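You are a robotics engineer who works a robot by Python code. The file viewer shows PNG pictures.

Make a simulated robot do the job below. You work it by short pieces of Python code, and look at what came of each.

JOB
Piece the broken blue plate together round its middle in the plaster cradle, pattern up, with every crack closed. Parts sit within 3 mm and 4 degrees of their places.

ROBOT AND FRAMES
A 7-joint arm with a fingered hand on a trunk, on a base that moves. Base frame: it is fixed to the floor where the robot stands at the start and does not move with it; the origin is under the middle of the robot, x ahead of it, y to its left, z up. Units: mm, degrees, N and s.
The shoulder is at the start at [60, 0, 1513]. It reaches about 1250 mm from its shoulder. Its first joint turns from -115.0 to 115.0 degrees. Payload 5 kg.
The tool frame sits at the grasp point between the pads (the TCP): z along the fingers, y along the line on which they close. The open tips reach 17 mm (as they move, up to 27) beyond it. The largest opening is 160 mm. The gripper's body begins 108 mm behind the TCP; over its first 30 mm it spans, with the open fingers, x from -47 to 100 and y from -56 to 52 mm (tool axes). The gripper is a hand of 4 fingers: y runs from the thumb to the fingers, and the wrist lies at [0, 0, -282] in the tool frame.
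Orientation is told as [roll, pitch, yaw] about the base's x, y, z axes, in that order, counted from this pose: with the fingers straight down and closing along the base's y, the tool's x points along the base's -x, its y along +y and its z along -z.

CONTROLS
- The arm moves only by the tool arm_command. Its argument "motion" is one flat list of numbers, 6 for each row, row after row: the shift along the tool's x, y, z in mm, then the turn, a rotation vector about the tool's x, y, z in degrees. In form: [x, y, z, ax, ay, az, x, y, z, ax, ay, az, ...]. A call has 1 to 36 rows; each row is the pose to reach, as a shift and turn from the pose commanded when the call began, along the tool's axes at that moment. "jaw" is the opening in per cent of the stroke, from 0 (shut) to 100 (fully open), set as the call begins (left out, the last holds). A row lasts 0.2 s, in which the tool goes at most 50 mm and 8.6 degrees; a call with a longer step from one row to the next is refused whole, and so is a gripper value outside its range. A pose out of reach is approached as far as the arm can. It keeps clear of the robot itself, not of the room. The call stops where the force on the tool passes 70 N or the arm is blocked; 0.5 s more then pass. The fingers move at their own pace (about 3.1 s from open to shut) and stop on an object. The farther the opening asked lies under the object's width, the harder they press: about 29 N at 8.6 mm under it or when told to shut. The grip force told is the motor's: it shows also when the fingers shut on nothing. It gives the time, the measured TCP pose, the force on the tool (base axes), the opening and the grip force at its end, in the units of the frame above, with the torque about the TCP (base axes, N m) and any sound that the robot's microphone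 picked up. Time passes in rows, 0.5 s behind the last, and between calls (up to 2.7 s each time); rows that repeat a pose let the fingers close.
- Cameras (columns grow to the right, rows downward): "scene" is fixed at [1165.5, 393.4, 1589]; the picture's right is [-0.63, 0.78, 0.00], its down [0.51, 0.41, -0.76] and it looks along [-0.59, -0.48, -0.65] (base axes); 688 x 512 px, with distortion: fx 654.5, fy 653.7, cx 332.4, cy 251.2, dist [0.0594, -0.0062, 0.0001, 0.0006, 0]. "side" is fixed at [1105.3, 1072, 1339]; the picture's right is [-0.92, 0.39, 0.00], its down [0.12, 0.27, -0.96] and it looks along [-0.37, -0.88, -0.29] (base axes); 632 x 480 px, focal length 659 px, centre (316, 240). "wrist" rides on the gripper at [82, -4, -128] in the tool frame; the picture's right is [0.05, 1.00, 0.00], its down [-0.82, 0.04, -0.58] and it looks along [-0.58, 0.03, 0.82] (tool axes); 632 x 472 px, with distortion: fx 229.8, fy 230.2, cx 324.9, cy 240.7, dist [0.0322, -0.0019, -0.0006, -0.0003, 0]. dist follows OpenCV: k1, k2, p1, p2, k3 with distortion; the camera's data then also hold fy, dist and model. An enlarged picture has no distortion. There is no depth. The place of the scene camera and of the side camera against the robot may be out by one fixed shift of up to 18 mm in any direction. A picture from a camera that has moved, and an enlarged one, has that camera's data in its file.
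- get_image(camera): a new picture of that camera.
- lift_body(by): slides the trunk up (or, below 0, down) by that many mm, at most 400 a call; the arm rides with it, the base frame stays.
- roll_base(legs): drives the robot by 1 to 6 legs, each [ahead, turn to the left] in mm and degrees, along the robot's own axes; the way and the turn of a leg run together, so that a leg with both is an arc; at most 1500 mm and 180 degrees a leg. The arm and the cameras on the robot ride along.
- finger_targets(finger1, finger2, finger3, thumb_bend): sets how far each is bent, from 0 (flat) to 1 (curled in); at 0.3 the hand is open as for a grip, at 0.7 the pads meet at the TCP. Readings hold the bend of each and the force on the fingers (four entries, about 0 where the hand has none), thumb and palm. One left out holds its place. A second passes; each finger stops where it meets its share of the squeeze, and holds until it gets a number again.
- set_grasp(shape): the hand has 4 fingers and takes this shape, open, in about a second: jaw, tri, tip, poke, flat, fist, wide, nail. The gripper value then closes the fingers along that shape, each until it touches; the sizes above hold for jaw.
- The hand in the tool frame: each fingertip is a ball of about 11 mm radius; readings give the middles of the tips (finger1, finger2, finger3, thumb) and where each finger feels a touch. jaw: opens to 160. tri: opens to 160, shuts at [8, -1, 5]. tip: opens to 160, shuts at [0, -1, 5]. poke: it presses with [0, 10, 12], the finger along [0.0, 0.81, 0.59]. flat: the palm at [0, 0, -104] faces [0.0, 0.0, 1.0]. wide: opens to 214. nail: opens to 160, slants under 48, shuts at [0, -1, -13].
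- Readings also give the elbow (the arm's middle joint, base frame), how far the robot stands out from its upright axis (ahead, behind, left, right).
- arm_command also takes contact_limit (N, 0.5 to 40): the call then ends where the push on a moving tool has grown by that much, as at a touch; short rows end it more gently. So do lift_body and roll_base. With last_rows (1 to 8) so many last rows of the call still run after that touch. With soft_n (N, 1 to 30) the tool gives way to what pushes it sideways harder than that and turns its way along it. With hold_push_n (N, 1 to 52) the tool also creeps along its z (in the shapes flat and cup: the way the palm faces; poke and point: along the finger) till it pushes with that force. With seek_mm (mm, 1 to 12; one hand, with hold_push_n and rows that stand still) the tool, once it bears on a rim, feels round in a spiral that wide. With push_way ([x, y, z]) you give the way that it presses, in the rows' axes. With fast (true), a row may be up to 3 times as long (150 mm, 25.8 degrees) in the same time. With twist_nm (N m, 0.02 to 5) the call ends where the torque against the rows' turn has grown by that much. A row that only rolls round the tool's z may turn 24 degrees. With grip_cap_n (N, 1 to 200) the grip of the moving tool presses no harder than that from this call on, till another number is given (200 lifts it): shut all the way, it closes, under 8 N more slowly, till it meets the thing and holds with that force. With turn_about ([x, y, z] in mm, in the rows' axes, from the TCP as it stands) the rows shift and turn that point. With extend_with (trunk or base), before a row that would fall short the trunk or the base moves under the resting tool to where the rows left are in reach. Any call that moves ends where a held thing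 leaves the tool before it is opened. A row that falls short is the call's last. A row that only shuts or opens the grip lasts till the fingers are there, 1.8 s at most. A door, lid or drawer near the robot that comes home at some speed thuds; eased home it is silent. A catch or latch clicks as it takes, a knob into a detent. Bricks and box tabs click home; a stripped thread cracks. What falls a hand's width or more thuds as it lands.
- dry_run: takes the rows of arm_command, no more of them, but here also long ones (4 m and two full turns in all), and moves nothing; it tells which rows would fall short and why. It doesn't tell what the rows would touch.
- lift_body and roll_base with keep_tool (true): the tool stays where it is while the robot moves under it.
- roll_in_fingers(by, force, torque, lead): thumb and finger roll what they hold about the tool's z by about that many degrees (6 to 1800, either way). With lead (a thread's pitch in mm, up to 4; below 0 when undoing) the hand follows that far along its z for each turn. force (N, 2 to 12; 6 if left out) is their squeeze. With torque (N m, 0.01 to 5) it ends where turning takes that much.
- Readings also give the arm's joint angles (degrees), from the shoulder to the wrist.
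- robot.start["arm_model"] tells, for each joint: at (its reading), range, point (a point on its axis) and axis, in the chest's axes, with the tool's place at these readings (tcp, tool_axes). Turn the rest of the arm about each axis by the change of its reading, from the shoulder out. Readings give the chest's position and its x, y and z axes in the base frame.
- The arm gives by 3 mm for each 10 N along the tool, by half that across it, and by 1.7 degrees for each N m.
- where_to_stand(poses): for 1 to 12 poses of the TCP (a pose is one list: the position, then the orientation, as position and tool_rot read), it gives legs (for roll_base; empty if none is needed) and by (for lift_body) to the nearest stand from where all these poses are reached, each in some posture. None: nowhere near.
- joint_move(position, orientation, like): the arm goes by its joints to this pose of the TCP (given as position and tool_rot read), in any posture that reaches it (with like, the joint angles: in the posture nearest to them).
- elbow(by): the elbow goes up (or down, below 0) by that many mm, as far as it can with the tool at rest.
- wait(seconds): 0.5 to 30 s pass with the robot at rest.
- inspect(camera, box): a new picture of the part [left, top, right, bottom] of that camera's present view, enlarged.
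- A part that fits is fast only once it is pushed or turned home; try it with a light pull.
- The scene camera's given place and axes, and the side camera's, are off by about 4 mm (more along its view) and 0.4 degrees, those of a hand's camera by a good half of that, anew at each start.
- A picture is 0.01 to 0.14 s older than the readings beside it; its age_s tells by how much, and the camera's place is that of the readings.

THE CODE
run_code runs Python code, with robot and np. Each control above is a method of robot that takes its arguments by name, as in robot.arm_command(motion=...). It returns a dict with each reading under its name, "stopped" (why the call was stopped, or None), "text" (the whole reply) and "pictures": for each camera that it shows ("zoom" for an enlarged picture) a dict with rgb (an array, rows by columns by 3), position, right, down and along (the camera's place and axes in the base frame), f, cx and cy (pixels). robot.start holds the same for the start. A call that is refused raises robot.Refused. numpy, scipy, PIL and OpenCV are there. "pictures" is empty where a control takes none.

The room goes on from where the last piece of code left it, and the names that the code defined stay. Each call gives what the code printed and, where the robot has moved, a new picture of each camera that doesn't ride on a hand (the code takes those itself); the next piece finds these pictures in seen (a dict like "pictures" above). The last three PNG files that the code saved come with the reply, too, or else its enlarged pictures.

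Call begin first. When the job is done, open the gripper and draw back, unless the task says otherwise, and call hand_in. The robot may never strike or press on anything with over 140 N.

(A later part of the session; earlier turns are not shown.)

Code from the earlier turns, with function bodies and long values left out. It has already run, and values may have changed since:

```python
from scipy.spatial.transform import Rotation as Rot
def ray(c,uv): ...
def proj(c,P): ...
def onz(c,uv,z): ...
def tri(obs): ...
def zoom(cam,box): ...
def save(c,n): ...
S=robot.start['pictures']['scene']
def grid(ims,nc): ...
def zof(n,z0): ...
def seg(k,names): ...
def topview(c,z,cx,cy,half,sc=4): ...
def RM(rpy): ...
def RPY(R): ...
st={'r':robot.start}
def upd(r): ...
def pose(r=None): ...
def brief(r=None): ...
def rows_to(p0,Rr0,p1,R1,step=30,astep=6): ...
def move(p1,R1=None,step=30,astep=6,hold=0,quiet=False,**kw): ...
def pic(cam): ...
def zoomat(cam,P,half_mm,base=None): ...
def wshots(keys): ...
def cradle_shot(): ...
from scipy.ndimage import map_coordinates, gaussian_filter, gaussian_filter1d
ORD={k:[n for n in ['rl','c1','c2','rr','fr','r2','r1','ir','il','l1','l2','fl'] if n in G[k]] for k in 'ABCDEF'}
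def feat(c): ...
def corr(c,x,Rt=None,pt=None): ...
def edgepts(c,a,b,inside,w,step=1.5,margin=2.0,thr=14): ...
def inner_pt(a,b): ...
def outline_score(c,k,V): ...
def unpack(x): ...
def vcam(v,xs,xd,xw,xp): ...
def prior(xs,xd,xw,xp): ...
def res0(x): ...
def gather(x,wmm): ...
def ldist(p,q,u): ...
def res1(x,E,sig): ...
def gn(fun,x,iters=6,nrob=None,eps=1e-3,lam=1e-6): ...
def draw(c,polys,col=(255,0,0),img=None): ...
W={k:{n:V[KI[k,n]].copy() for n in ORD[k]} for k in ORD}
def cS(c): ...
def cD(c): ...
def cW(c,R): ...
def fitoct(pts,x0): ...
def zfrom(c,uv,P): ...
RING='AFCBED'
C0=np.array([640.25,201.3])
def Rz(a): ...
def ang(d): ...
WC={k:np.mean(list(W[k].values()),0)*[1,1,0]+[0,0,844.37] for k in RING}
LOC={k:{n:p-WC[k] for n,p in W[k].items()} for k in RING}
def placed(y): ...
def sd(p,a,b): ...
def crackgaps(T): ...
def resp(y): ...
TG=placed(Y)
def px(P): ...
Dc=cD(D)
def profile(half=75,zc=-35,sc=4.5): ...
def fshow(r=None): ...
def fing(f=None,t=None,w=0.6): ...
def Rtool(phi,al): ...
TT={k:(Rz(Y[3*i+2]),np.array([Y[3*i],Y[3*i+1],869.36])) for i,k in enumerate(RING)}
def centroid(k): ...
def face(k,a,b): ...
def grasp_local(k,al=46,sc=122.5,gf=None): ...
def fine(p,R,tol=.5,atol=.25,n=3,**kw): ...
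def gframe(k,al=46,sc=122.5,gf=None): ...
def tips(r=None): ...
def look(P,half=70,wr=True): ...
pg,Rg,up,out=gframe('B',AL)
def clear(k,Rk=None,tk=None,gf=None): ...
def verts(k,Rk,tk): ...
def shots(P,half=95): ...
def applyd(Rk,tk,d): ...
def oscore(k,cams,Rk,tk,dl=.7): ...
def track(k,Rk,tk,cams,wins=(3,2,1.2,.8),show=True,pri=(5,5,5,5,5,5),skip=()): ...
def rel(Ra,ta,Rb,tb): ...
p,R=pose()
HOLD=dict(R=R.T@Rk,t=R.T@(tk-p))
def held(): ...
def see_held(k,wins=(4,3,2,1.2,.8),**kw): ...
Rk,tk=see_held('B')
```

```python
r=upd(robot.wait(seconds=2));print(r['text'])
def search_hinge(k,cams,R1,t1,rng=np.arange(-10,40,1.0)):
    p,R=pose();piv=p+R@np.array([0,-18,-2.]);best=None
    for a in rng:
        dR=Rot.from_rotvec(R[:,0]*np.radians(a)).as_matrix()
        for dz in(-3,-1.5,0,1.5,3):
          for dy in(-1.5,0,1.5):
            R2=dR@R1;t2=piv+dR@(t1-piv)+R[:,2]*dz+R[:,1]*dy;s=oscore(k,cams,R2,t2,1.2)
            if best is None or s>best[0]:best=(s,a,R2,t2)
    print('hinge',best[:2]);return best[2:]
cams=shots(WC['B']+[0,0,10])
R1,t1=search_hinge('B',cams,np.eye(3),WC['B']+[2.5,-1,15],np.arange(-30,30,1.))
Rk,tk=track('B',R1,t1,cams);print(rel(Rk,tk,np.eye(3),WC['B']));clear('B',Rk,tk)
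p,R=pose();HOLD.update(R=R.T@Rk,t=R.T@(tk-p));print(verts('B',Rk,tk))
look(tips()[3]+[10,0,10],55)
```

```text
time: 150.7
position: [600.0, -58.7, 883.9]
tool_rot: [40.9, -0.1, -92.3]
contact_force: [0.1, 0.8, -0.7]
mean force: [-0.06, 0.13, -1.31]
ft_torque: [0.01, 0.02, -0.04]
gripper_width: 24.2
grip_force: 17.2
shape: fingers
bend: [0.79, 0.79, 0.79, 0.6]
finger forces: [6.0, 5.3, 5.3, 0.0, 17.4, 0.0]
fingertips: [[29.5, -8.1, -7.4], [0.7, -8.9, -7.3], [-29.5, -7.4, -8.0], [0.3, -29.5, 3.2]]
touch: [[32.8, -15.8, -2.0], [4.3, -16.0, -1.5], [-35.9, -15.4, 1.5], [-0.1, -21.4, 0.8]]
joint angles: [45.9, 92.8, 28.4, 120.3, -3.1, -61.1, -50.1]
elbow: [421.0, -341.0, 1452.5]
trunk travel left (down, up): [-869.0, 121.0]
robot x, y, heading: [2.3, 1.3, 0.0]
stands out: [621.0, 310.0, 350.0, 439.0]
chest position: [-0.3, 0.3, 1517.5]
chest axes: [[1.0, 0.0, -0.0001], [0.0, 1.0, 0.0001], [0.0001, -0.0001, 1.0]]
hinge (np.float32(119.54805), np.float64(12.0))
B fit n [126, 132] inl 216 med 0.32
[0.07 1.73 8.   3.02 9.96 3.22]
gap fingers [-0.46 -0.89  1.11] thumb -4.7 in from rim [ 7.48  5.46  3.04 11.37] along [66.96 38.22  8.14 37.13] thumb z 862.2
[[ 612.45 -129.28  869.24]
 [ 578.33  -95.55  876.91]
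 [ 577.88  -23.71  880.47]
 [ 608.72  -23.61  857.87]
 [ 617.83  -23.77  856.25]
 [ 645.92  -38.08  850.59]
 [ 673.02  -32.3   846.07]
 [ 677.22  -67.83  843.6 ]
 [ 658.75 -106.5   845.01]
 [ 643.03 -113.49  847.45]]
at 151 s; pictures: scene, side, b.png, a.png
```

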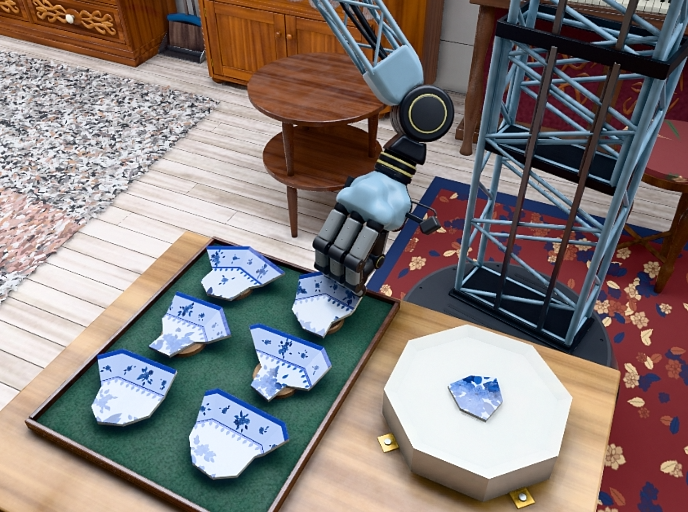

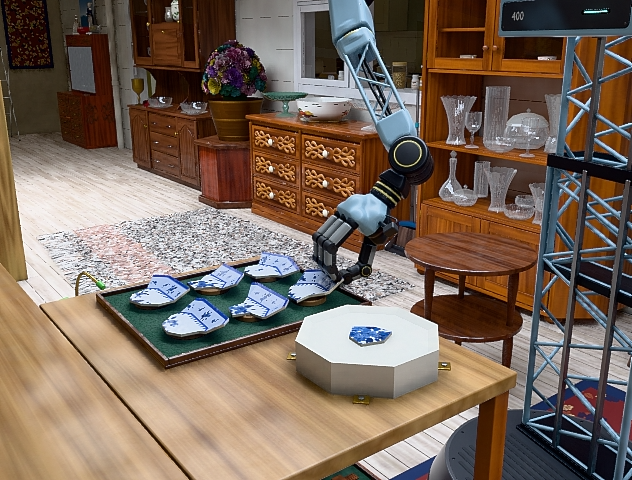

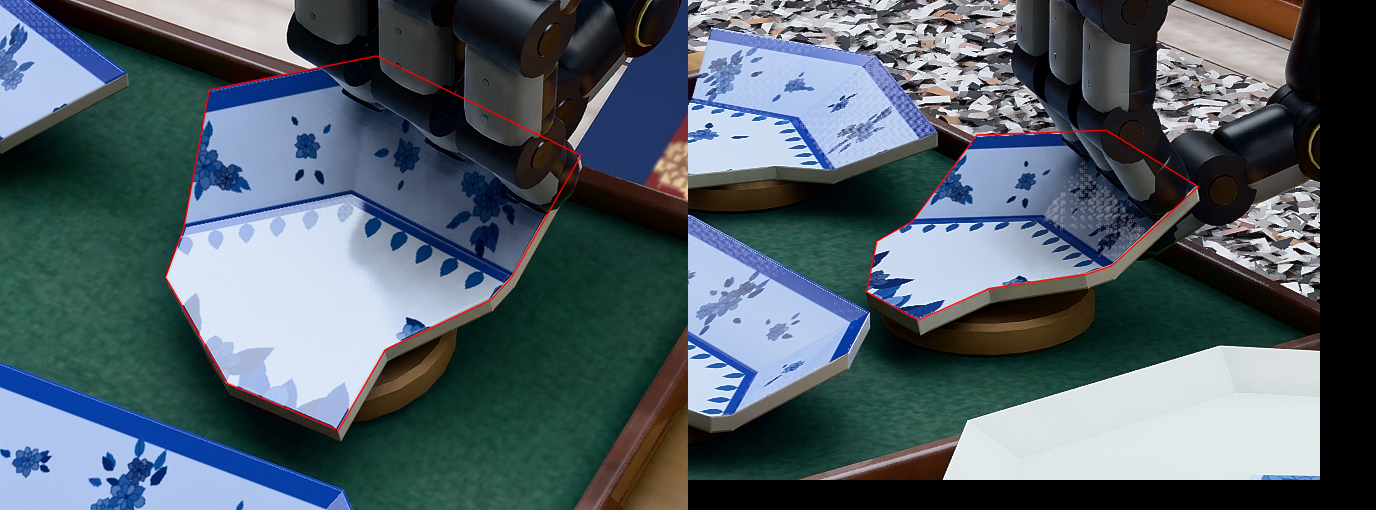

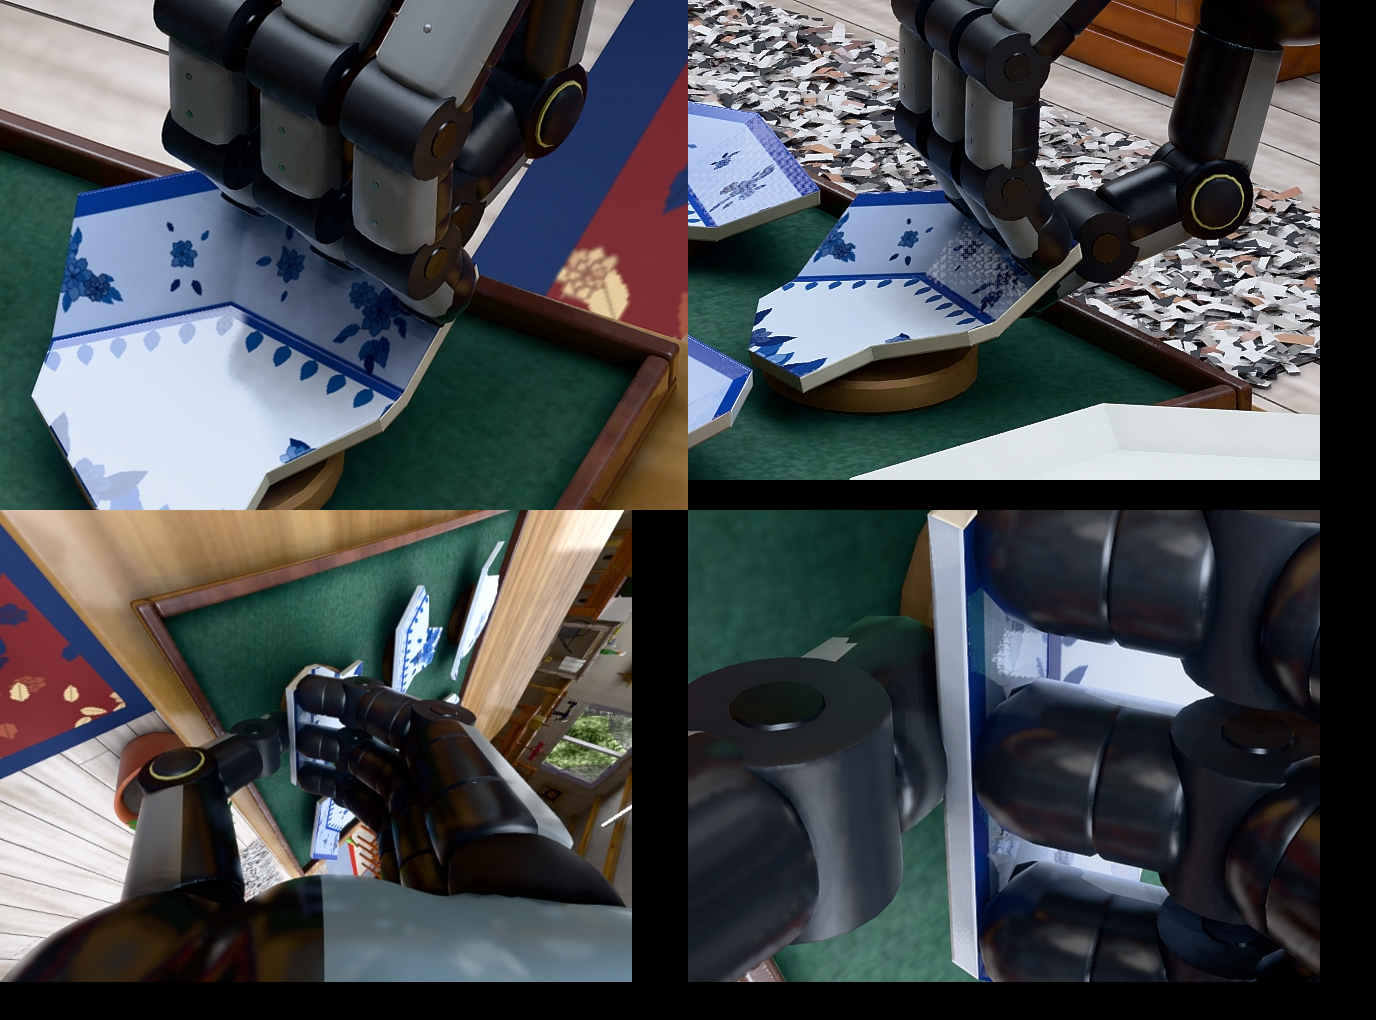

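```python
def tool_for(Rk,tk):
    R=Rk@HOLD['R'].T;return tk-R@HOLD['t'],R
p,R=pose()
move(p+[0,0,25],R,step=5,hold=1);Rk,tk=see_held('B',wins=(2,1.2,.8))
move(*tool_for(np.eye(3),WC['B']+[0,0,85]),step=8,astep=2,hold=1);fshow()
upd(robot.wait(seconds=2))
Rk,tk=see_held('B',wins=(2,1.2,.8));clear('B',Rk,tk)
```

```text
t 152.1 p [598.7, -56.3, 907.1] rot [40.8, 0.0, -92.2] F [0.9, -0.2, -1.6] T [-0.01, 0.01, -0.02] w 24.2 g 16.8 stop None q [46.2, 90.3, 29.4, 123.1, -1.6, -61.6, -50.5]
B fit n [124, 125] inl 183 med 0.40
change in hand [ 0.59 -1.04  1.53 -0.23  0.03 -0.17]  tilt [ 2.91 10.15  2.66]
t 153.6 p [596.3, -57.8, 953.7] rot [50.8, -2.4, -95.7] F [0.4, -1.0, -0.2] T [0.02, 0.03, -0.01] w 24.2 g 16.7 stop None q [47.2, 91.5, 29.7, 128.1, -7.3, -76.5, -49.7]
bend [0.79, 0.8, 0.79, 0.6] tips [[-8.7, -7.9], [-8.0, -9.0], [-7.4, -8.0], [-29.5, 3.2]] ff [5.9, 5.5, 5.4, 0.1, 17.5, 0.0] g 16.7 w 24.2 None
B fit n [128, 131] inl 189 med 0.46
change in hand [-0.53  0.03 -1.43 -0.01  0.35  0.2 ]  tilt [ 0.04  0.52 -0.17]
gap fingers [-1.23 -0.05  0.61] thumb -4.4 in from rim [ 7.14  4.21  3.38 11.8 ] along [68.35 38.29  8.98 38.07] thumb z 928.5
at 156 s; pictures: scene, side, b.png
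```

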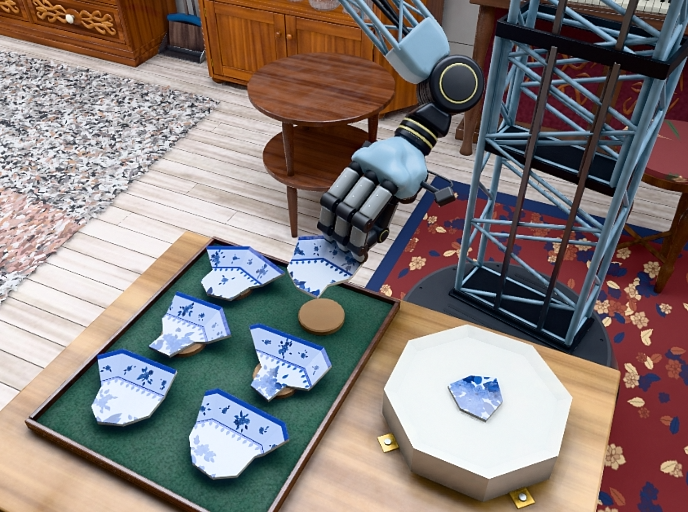

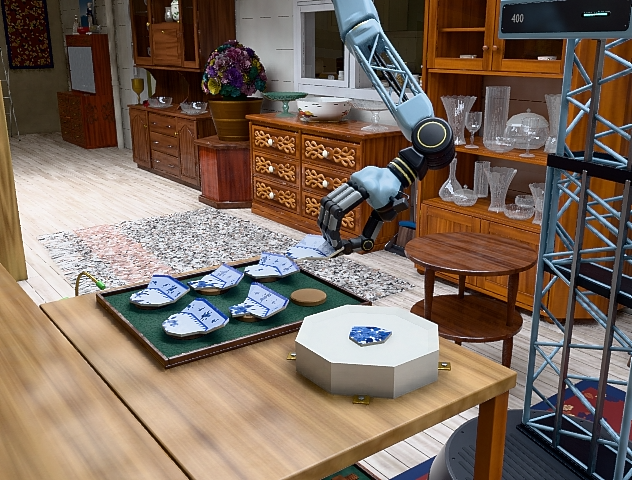

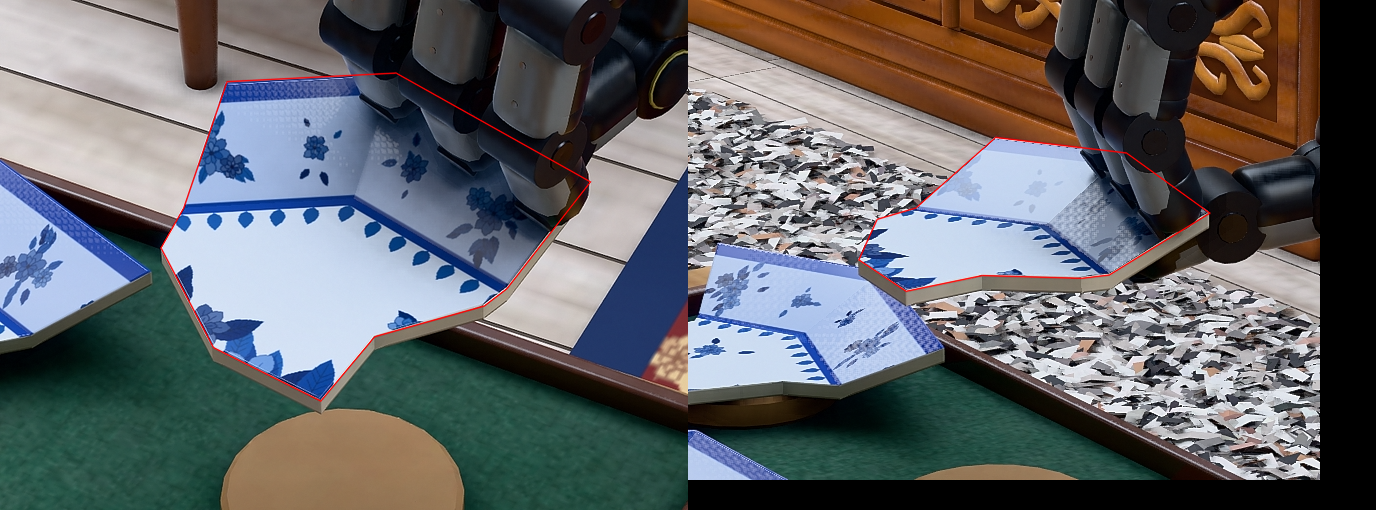

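```python
def settle(s=0.8):
    return upd(robot.wait(seconds=s))
def radial(k):
    R=[n for n in['ir','r1','r2','fr','rr'] if n in TG[k]];L=[n for n in['il','l1','l2','fl','rl'] if n in TG[k]]
    c=ang(TT[k][1][:2]-C0);w=lambda a:(a-c+180)%360-180
    dl=min(w(ang(TG[k][b]-TG[k][a])) for a,b in zip(L[:-1],L[1:]) if np.linalg.norm(TG[k][b]-TG[k][a])>15)
    dr=max(w(ang(TG[k][b]-TG[k][a])) for a,b in zip(R[:-1],R[1:]) if np.linalg.norm(TG[k][b]-TG[k][a])>15)
    a=np.radians(c+(dl+dr)/2);return np.array([np.cos(a),np.sin(a),0]),dl-dr
RAD={k:radial(k)[0] for k in RING};print({k:(round(ang(radial(k)[0])),round(radial(k)[1])) for k in RING})
UP=np.array([0,0,1.])
def err(k,Rk,tk):
    d=rel(Rk,tk,*TT[k]);o=RAD[k];s=np.array([-o[1],o[0],0])
    print(k,'error: out %.2f side %.2f up %.2f | yaw %.2f roll(about out) %.2f pitch(about side,+=rim down) %.2f'%(d[:3]@o,d[:3]@s,d[2],d[5],d[3:]@o,d[3:]@s),'| worst vertex %.2f'%np.linalg.norm(verts(k,Rk,tk)-verts(k,*TT[k]),axis=1).max());return d
k='B'
move(*tool_for(TT[k][0],TT[k][1]+RAD[k]*5+UP*60),step=12,astep=3,hold=1)
move(*tool_for(TT[k][0],TT[k][1]+RAD[k]*5+UP*20),step=6,astep=3,hold=1);settle();fshow()
Rk,tk=see_held(k);err(k,Rk,tk);clear(k,Rk,tk)
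```

```text
{'A': (66, 15), 'F': (18, 22), 'C': (-50, 17), 'B': (-105, 12), 'E': (-158, 17), 'D': (142, 20)}
t 160.4 p [595.1, 95.6, 956.3] rot [51.4, -2.3, -34.8] F [-0.2, -0.2, -0.7] T [-0.02, 0.03, -0.01] w 24.2 g 17.0 stop None q [41.5, 84.4, 26.2, 118.5, -53.6, -32.1, -46.1]
t 162.2 p [596.5, 94.9, 913.5] rot [51.4, -2.3, -34.8] F [-0.5, -0.4, 0.0] T [0.04, 0.01, 0.04] w 24.2 g 16.9 stop None q [41.1, 89.0, 25.0, 114.1, -56.0, -32.4, -45.7]
bend [0.79, 0.8, 0.79, 0.6] tips [[-8.7, -7.9], [-8.0, -9.0], [-7.9, -8.7], [-29.5, 3.2]] ff [6.1, 5.1, 5.3, 0.0, 17.6, 0.0] g 17.4 w 24.2 None
B fit n [133, 136] inl 205 med 0.33
change in hand [-1.65 -0.31  0.19 -0.11  0.21  0.59]  tilt [61.55  0.11 -0.18]
B error: out 6.12 side -0.91 up 19.10 | yaw 0.59 roll(about out) -0.07 pitch(about side,+=rim down) -0.20 | worst vertex 20.42
gap fingers [-0.95  0.14  0.36] thumb -4.6 in from rim [ 8.62  5.39  3.44 13.06] along [67.59 37.55  7.92 37.33] thumb z 888.6
at 163 s; pictures: scene, side, b.png
```

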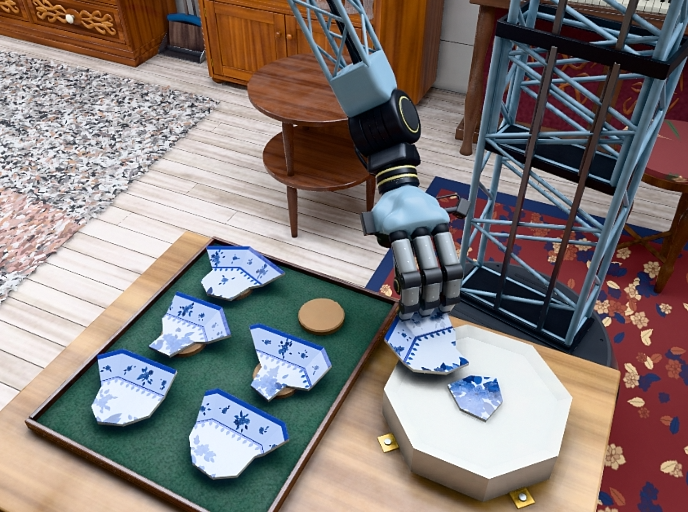

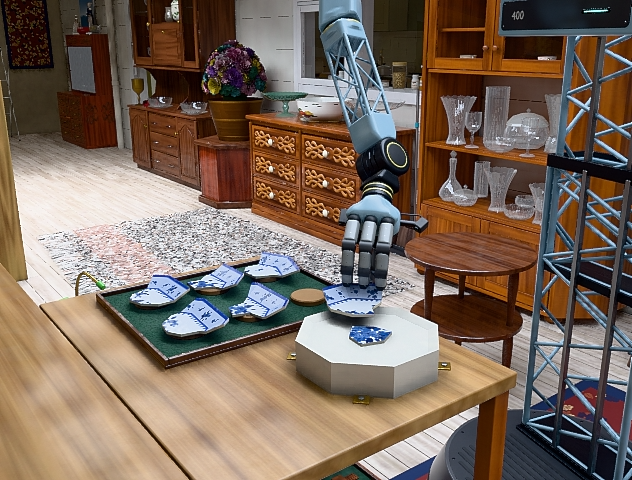

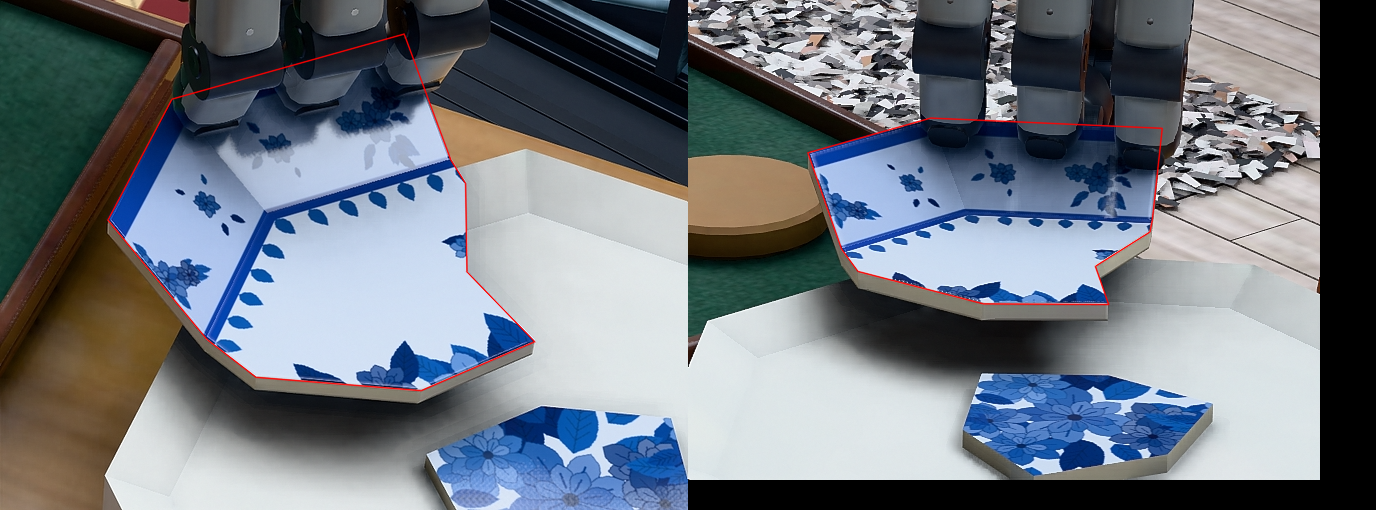

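```python
def goto(k,out_,up_,side=0,pitch=0,step=2,cl=5,see=True,**kw):
    o=RAD[k];s=np.array([-o[1],o[0],0]);Rt=Rot.from_rotvec(s*np.radians(pitch)).as_matrix()@TT[k][0]
    move(*tool_for(Rt,TT[k][1]+o*out_+UP*up_+s*side),step=step,astep=1,contact_limit=cl,quiet=True);stp=st['r']['stopped']
    r=settle(1.0);print('stop',stp and stp[:40],'meanF',r.get('mean force'),'ff',r['finger forces'],'p',r['position'])
    if see:
        Rk,tk=see_held(k,wins=(2,1.2,.8),**kw);err(k,Rk,tk);return Rk,tk
Rk,tk=goto(k,4,9)
Rk,tk=goto(k,3,5)
Rk,tk=goto(k,2.5,4)
print(st['r']['touch']);clear(k,Rk,tk)
look(tips()[3]+[5,10,5],55)
```

```text
stop None meanF [0.05, 0.08, -0.95] ff [6.1, 5.3, 5.5, 0.0, 17.6, 0.1] p [596.3, 96.9, 902.8]
B fit n [134, 140] inl 205 med 0.29
change in hand [ 1.62 -0.22  1.07  0.07 -0.07  0.05]  tilt [61.11 -0.26  0.16]
B error: out 3.87 side 0.62 up 9.61 | yaw 0.16 roll(about out) 0.22 pitch(about side,+=rim down) 0.22 | worst vertex 10.58
stop None meanF [-0.09, 0.04, -0.99] ff [6.1, 5.2, 5.5, 0.0, 17.5, 0.0] p [598.2, 98.8, 899.9]
B fit n [134, 138] inl 213 med 0.30
change in hand [-1.58 -0.58 -0.65  0.1  -0.07 -0.04]  tilt [60.76  0.12 -0.03]
B error: out 2.78 side 0.60 up 5.75 | yaw -0.20 roll(about out) -0.11 pitch(about side,+=rim down) -0.06 | worst vertex 6.45
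stop None meanF [-0.16, 0.05, -1.19] ff [6.1, 5.2, 5.4, 0.1, 17.6, 0.1] p [596.4, 99.8, 897.8]
B fit n [134, 139] inl 216 med 0.26
change in hand [ 1.45 -0.18 -0.23  0.02 -0.01  0.01]  tilt [60.77  0.11 -0.01]
B error: out 2.08 side 0.05 up 3.41 | yaw -0.18 roll(about out) -0.10 pitch(about side,+=rim down) -0.04 | worst vertex 4.03
[[33.4, -16.2, -2.2], [2.4, -17.2, -2.5], [-36.1, -15.3, 1.2], [-0.2, -21.5, 0.6]]
gap fingers [-0.87  0.22  0.43] thumb -4.6 in from rim [ 8.76  5.53  3.57 13.1 ] along [69.39 39.35  9.72 39.14] thumb z 872.8
at 169 s; pictures: scene, side, b.png, a.png
```

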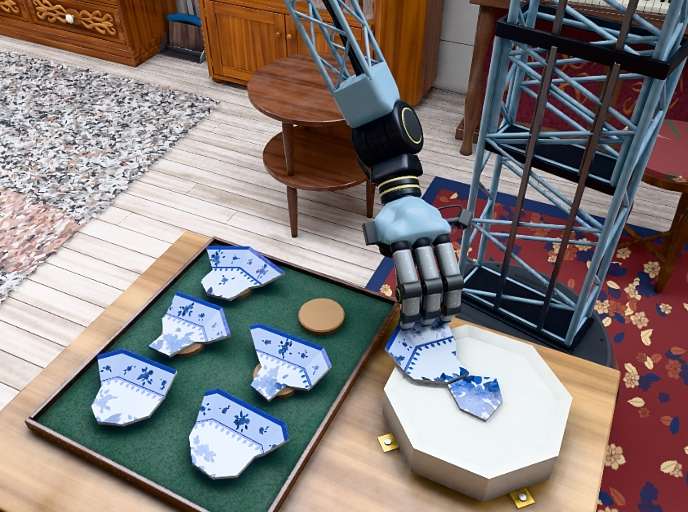

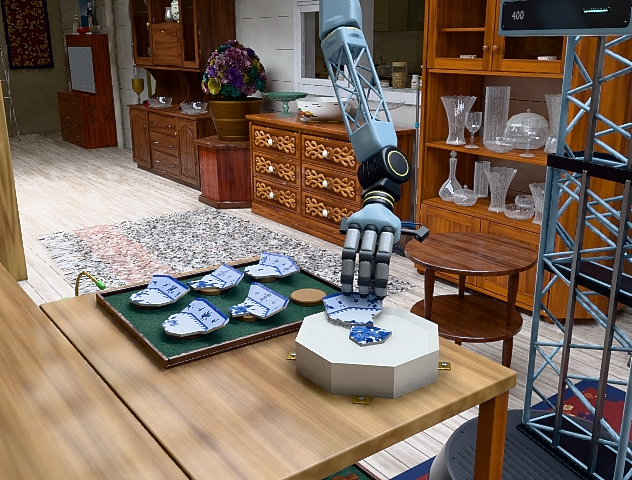

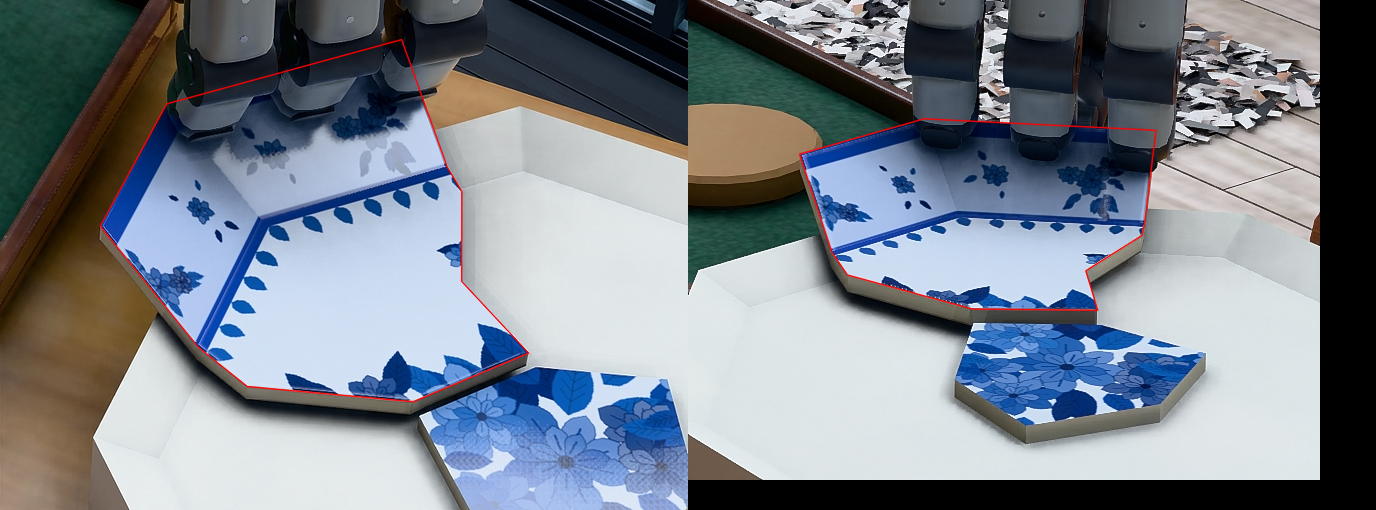

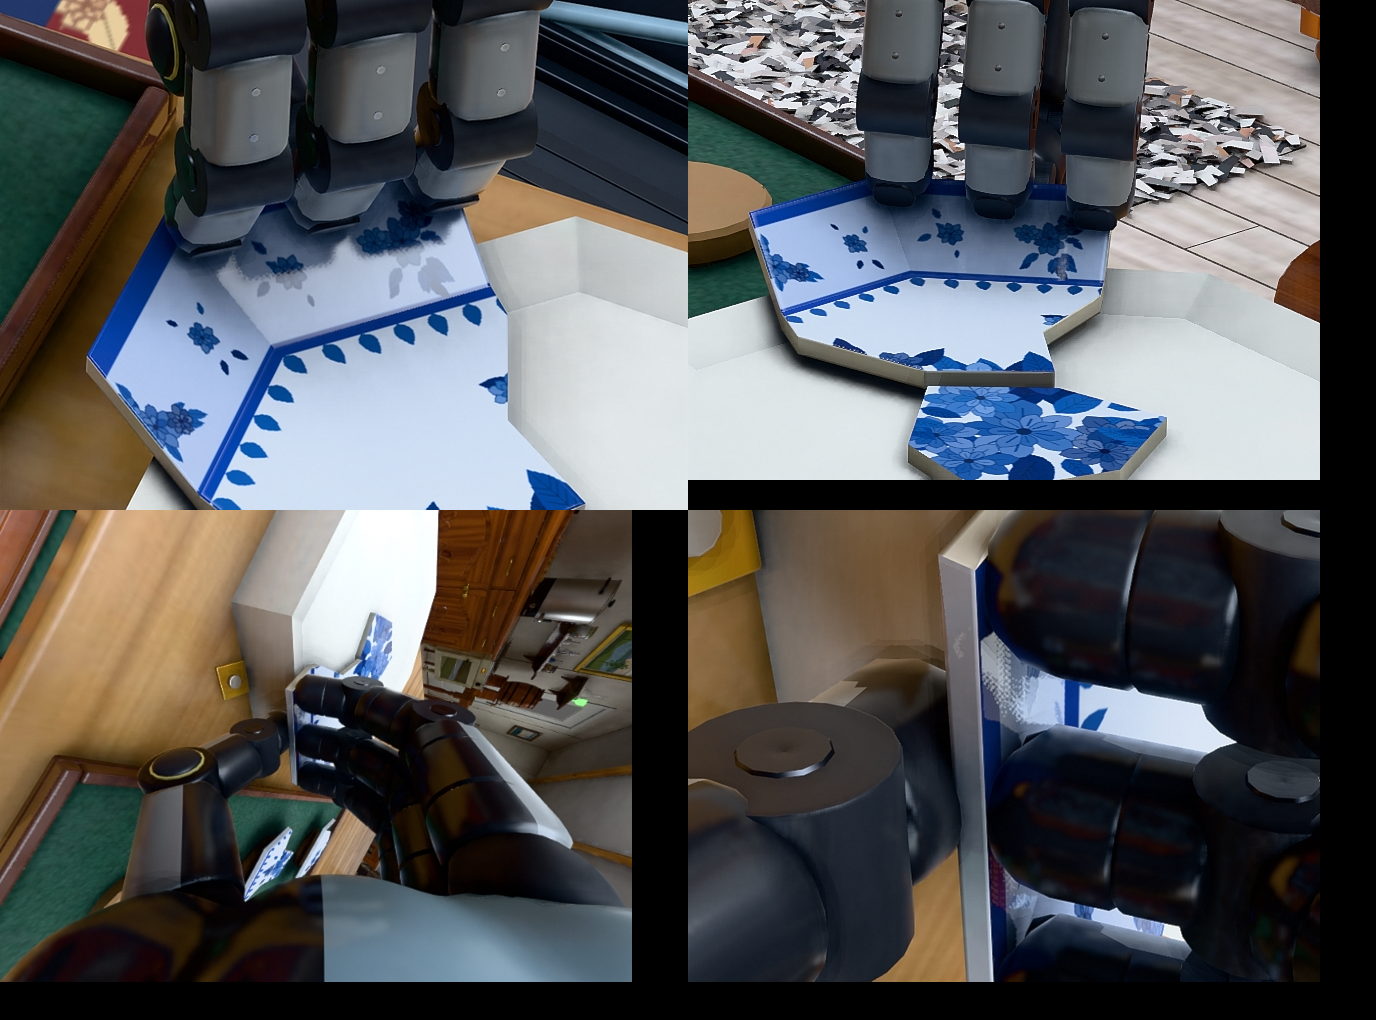

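```python
Rk,tk=goto(k,0.8,1.5,step=1)
Rk,tk=goto(k,0.1,0.4,step=1)
print(st['r']['touch'])
Rm,tm=track('M',*TT['M'],shots(TT['M'][1],60),wins=(1.5,.8),show=False);print('M',rel(Rm,tm,*TT['M']))
look(TT[k][1],60)
```

```text
stop None meanF [-0.06, -0.06, -1.04] ff [6.1, 5.1, 5.4, 0.0, 17.6, 0.0] p [596.8, 99.3, 896.0]
B fit n [134, 139] inl 219 med 0.26
change in hand [-0.25  1.22 -0.51 -0.19  0.14 -0.05]  tilt [61.33  0.13 -0.04]
B error: out 1.06 side -0.25 up 1.22 | yaw 0.37 roll(about out) -0.12 pitch(about side,+=rim down) -0.08 | worst vertex 1.98
stop None meanF [-0.23, -0.04, -1.2] ff [6.1, 5.2, 5.4, 0.1, 17.5, 0.0] p [596.4, 101.0, 896.5]
B fit n [134, 141] inl 208 med 0.25
change in hand [ 0.17 -0.81 -0.1   0.1  -0.2   0.1 ]  tilt [60.84 -0.19  0.22]
B error: out 0.36 side -0.37 up 1.74 | yaw -0.12 roll(about out) 0.12 pitch(about side,+=rim down) 0.26 | worst vertex 2.05
[[33.0, -15.4, -2.1], [2.9, -16.9, -2.4], [-35.8, -15.1, 0.6], [0.6, -21.4, 0.7]]
M [ 0.09 -0.02 -0.   -0.28 -0.46  0.04]
at 173 s; pictures: scene, side, b.png, a.png
```

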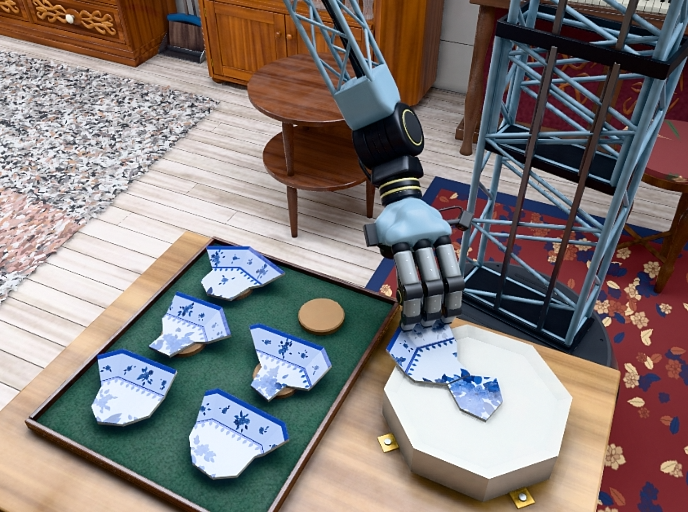

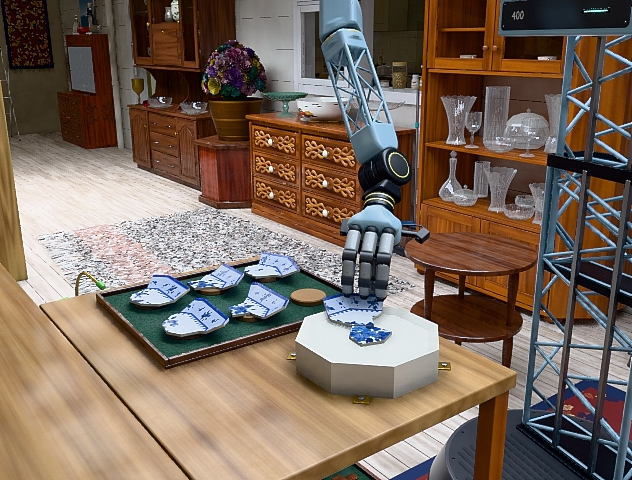

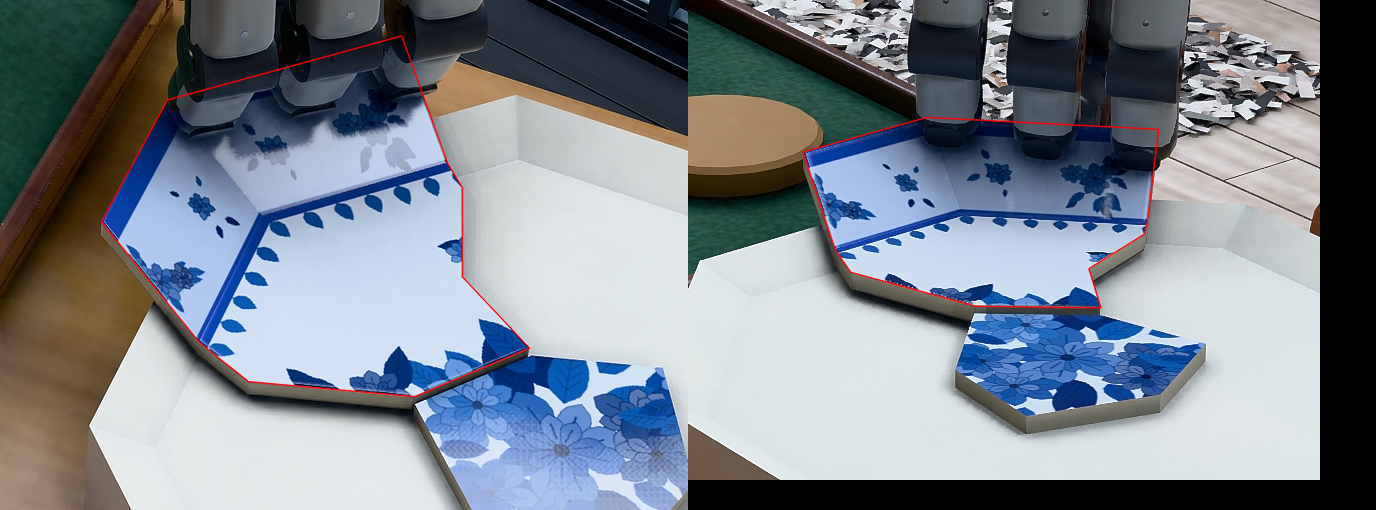

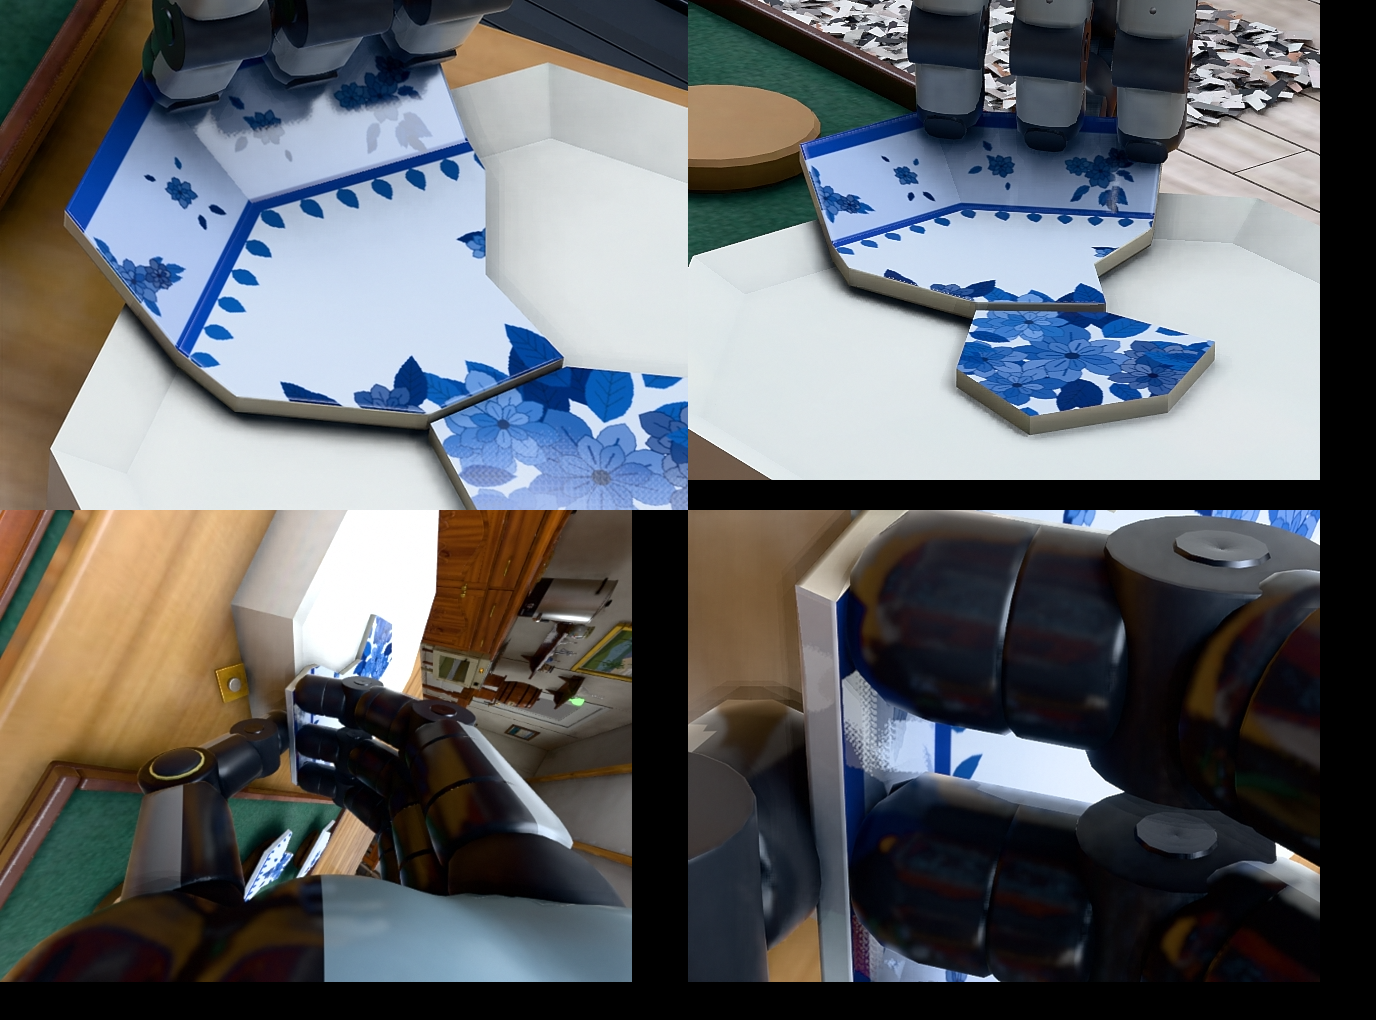

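```python
Rk,tk=goto(k,0.0,0.0,step=.7)
print(st['r']['touch'])
```

```text
stop None meanF [-0.59, -1.47, -0.34] ff [5.9, 6.0, 6.3, 0.0, 18.4, 0.0] p [596.8, 100.3, 892.4]
B fit n [93, 99] inl 90 med 1.04
change in hand [-0.97  0.08  0.62 -0.2  -2.28  2.59]  tilt [63.4  -2.38 -0.22]
B error: out 1.25 side -0.77 up -1.90 | yaw 2.45 roll(about out) 2.37 pitch(about side,+=rim down) 0.34 | worst vertex 5.85
[[32.2, -11.6, -1.2], [3.4, -12.7, -0.8], [-36.3, -11.7, 3.0], [-0.3, -18.0, 0.7]]
at 175 s; pictures: scene, side, b.png
```

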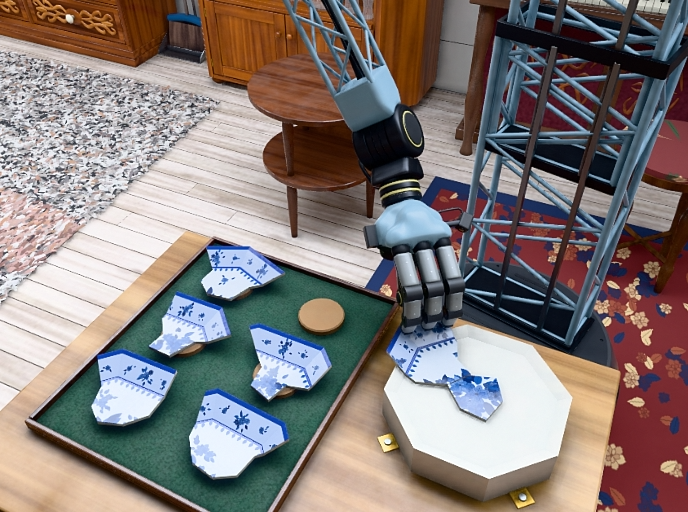

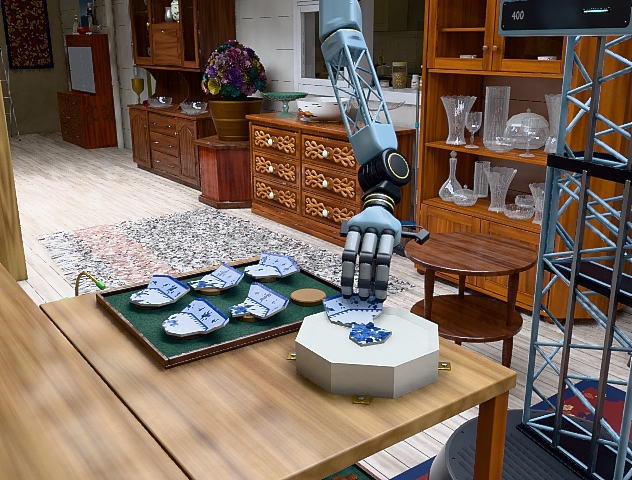

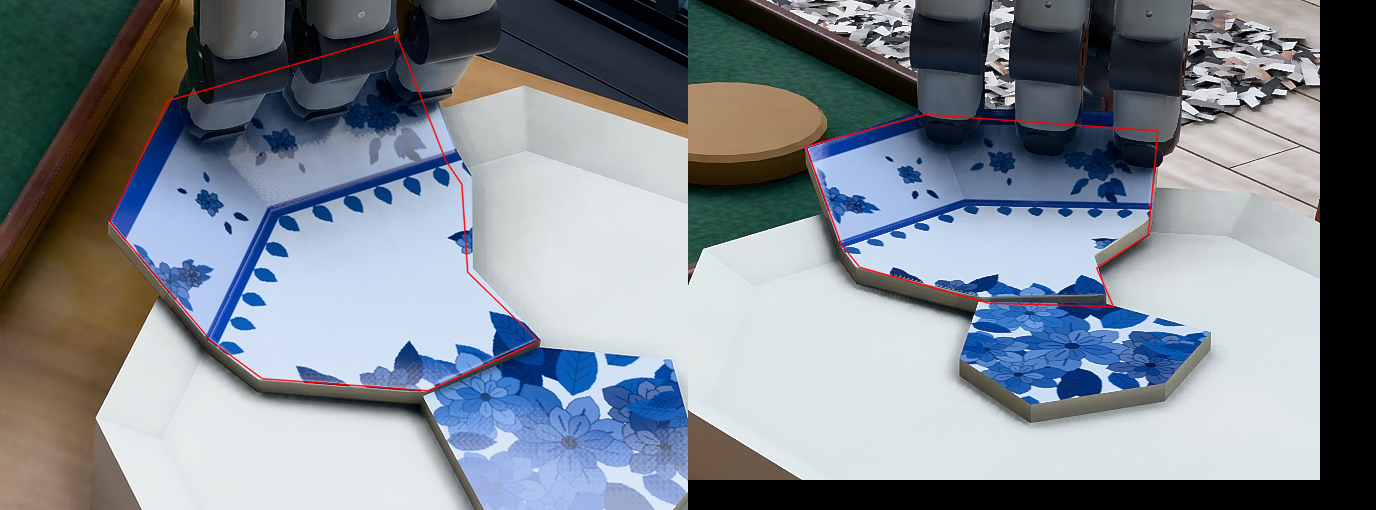

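```python
def best_track(k,inits,cams,wins=(2,1.2,.8),**kw):
    res=[]
    for R1,t1 in inits:
        R2,t2=track(k,R1,t1,cams,wins,show=False,**kw);res.append((oscore(k,cams,R2,t2,.45),R2,t2))
    res.sort(key=lambda a:-a[0]);print('scores',[round(float(a[0])) for a in res])
    return track(k,res[0][1],res[0][2],cams,(.8,),**kw)
def see_near(k,hold=True,extra=()):
    cams=shots(TT[k][1]);inits=[(TT[k][0],TT[k][1]+UP*z+RAD[k]*o) for z,o in((0,0),(1.5,0),(3,0),(1,2))]+list(extra)
    if hold: inits.append(held())
    Rk,tk=best_track(k,inits,cams);err(k,Rk,tk)
    if hold: p,R=pose();HOLD.update(R=R.T@Rk,t=R.T@(tk-p))
    return Rk,tk
Rk,tk=see_near(k);fshow();clear(k,Rk,tk);print(verts(k,Rk,tk)-verts(k,*TT[k]))
look(tips()[3]+[5,10,5],55)
```

```text
scores [156, 156, 155, 155, 155]
B fit n [131, 134] inl 195 med 0.25
B error: out -0.51 side -0.36 up 1.70 | yaw 0.13 roll(about out) -1.72 pitch(about side,+=rim down) 0.36 | worst vertex 3.18
bend [0.78, 0.78, 0.78, 0.61] tips [[-5.0, -5.9], [-6.1, -6.9], [-6.0, -6.6], [-28.6, 3.2]] ff [5.9, 6.0, 6.3, 0.0, 18.4, 0.0] g 17.9 w 24.1 None
gap fingers [-2.78 -2.7  -1.77] thumb -1.2 in from rim [12.42  8.24  5.77 13.71] along [69.23 38.18  9.09 38.22] thumb z 868.1
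[[ 0.33  0.47 -0.19]
 [ 0.37  0.35  0.95]
 [ 0.31  0.19  3.16]
 [-0.22  0.46  3.03]
 [-0.24  0.48  3.  ]
 [-0.28  0.54  2.47]
 [-0.34  0.57  2.56]
 [-0.32  0.65  1.46]
 [-0.25  0.71  0.33]
 [-0.21  0.71  0.17]]
at 175 s; pictures: b.png, a.png
```

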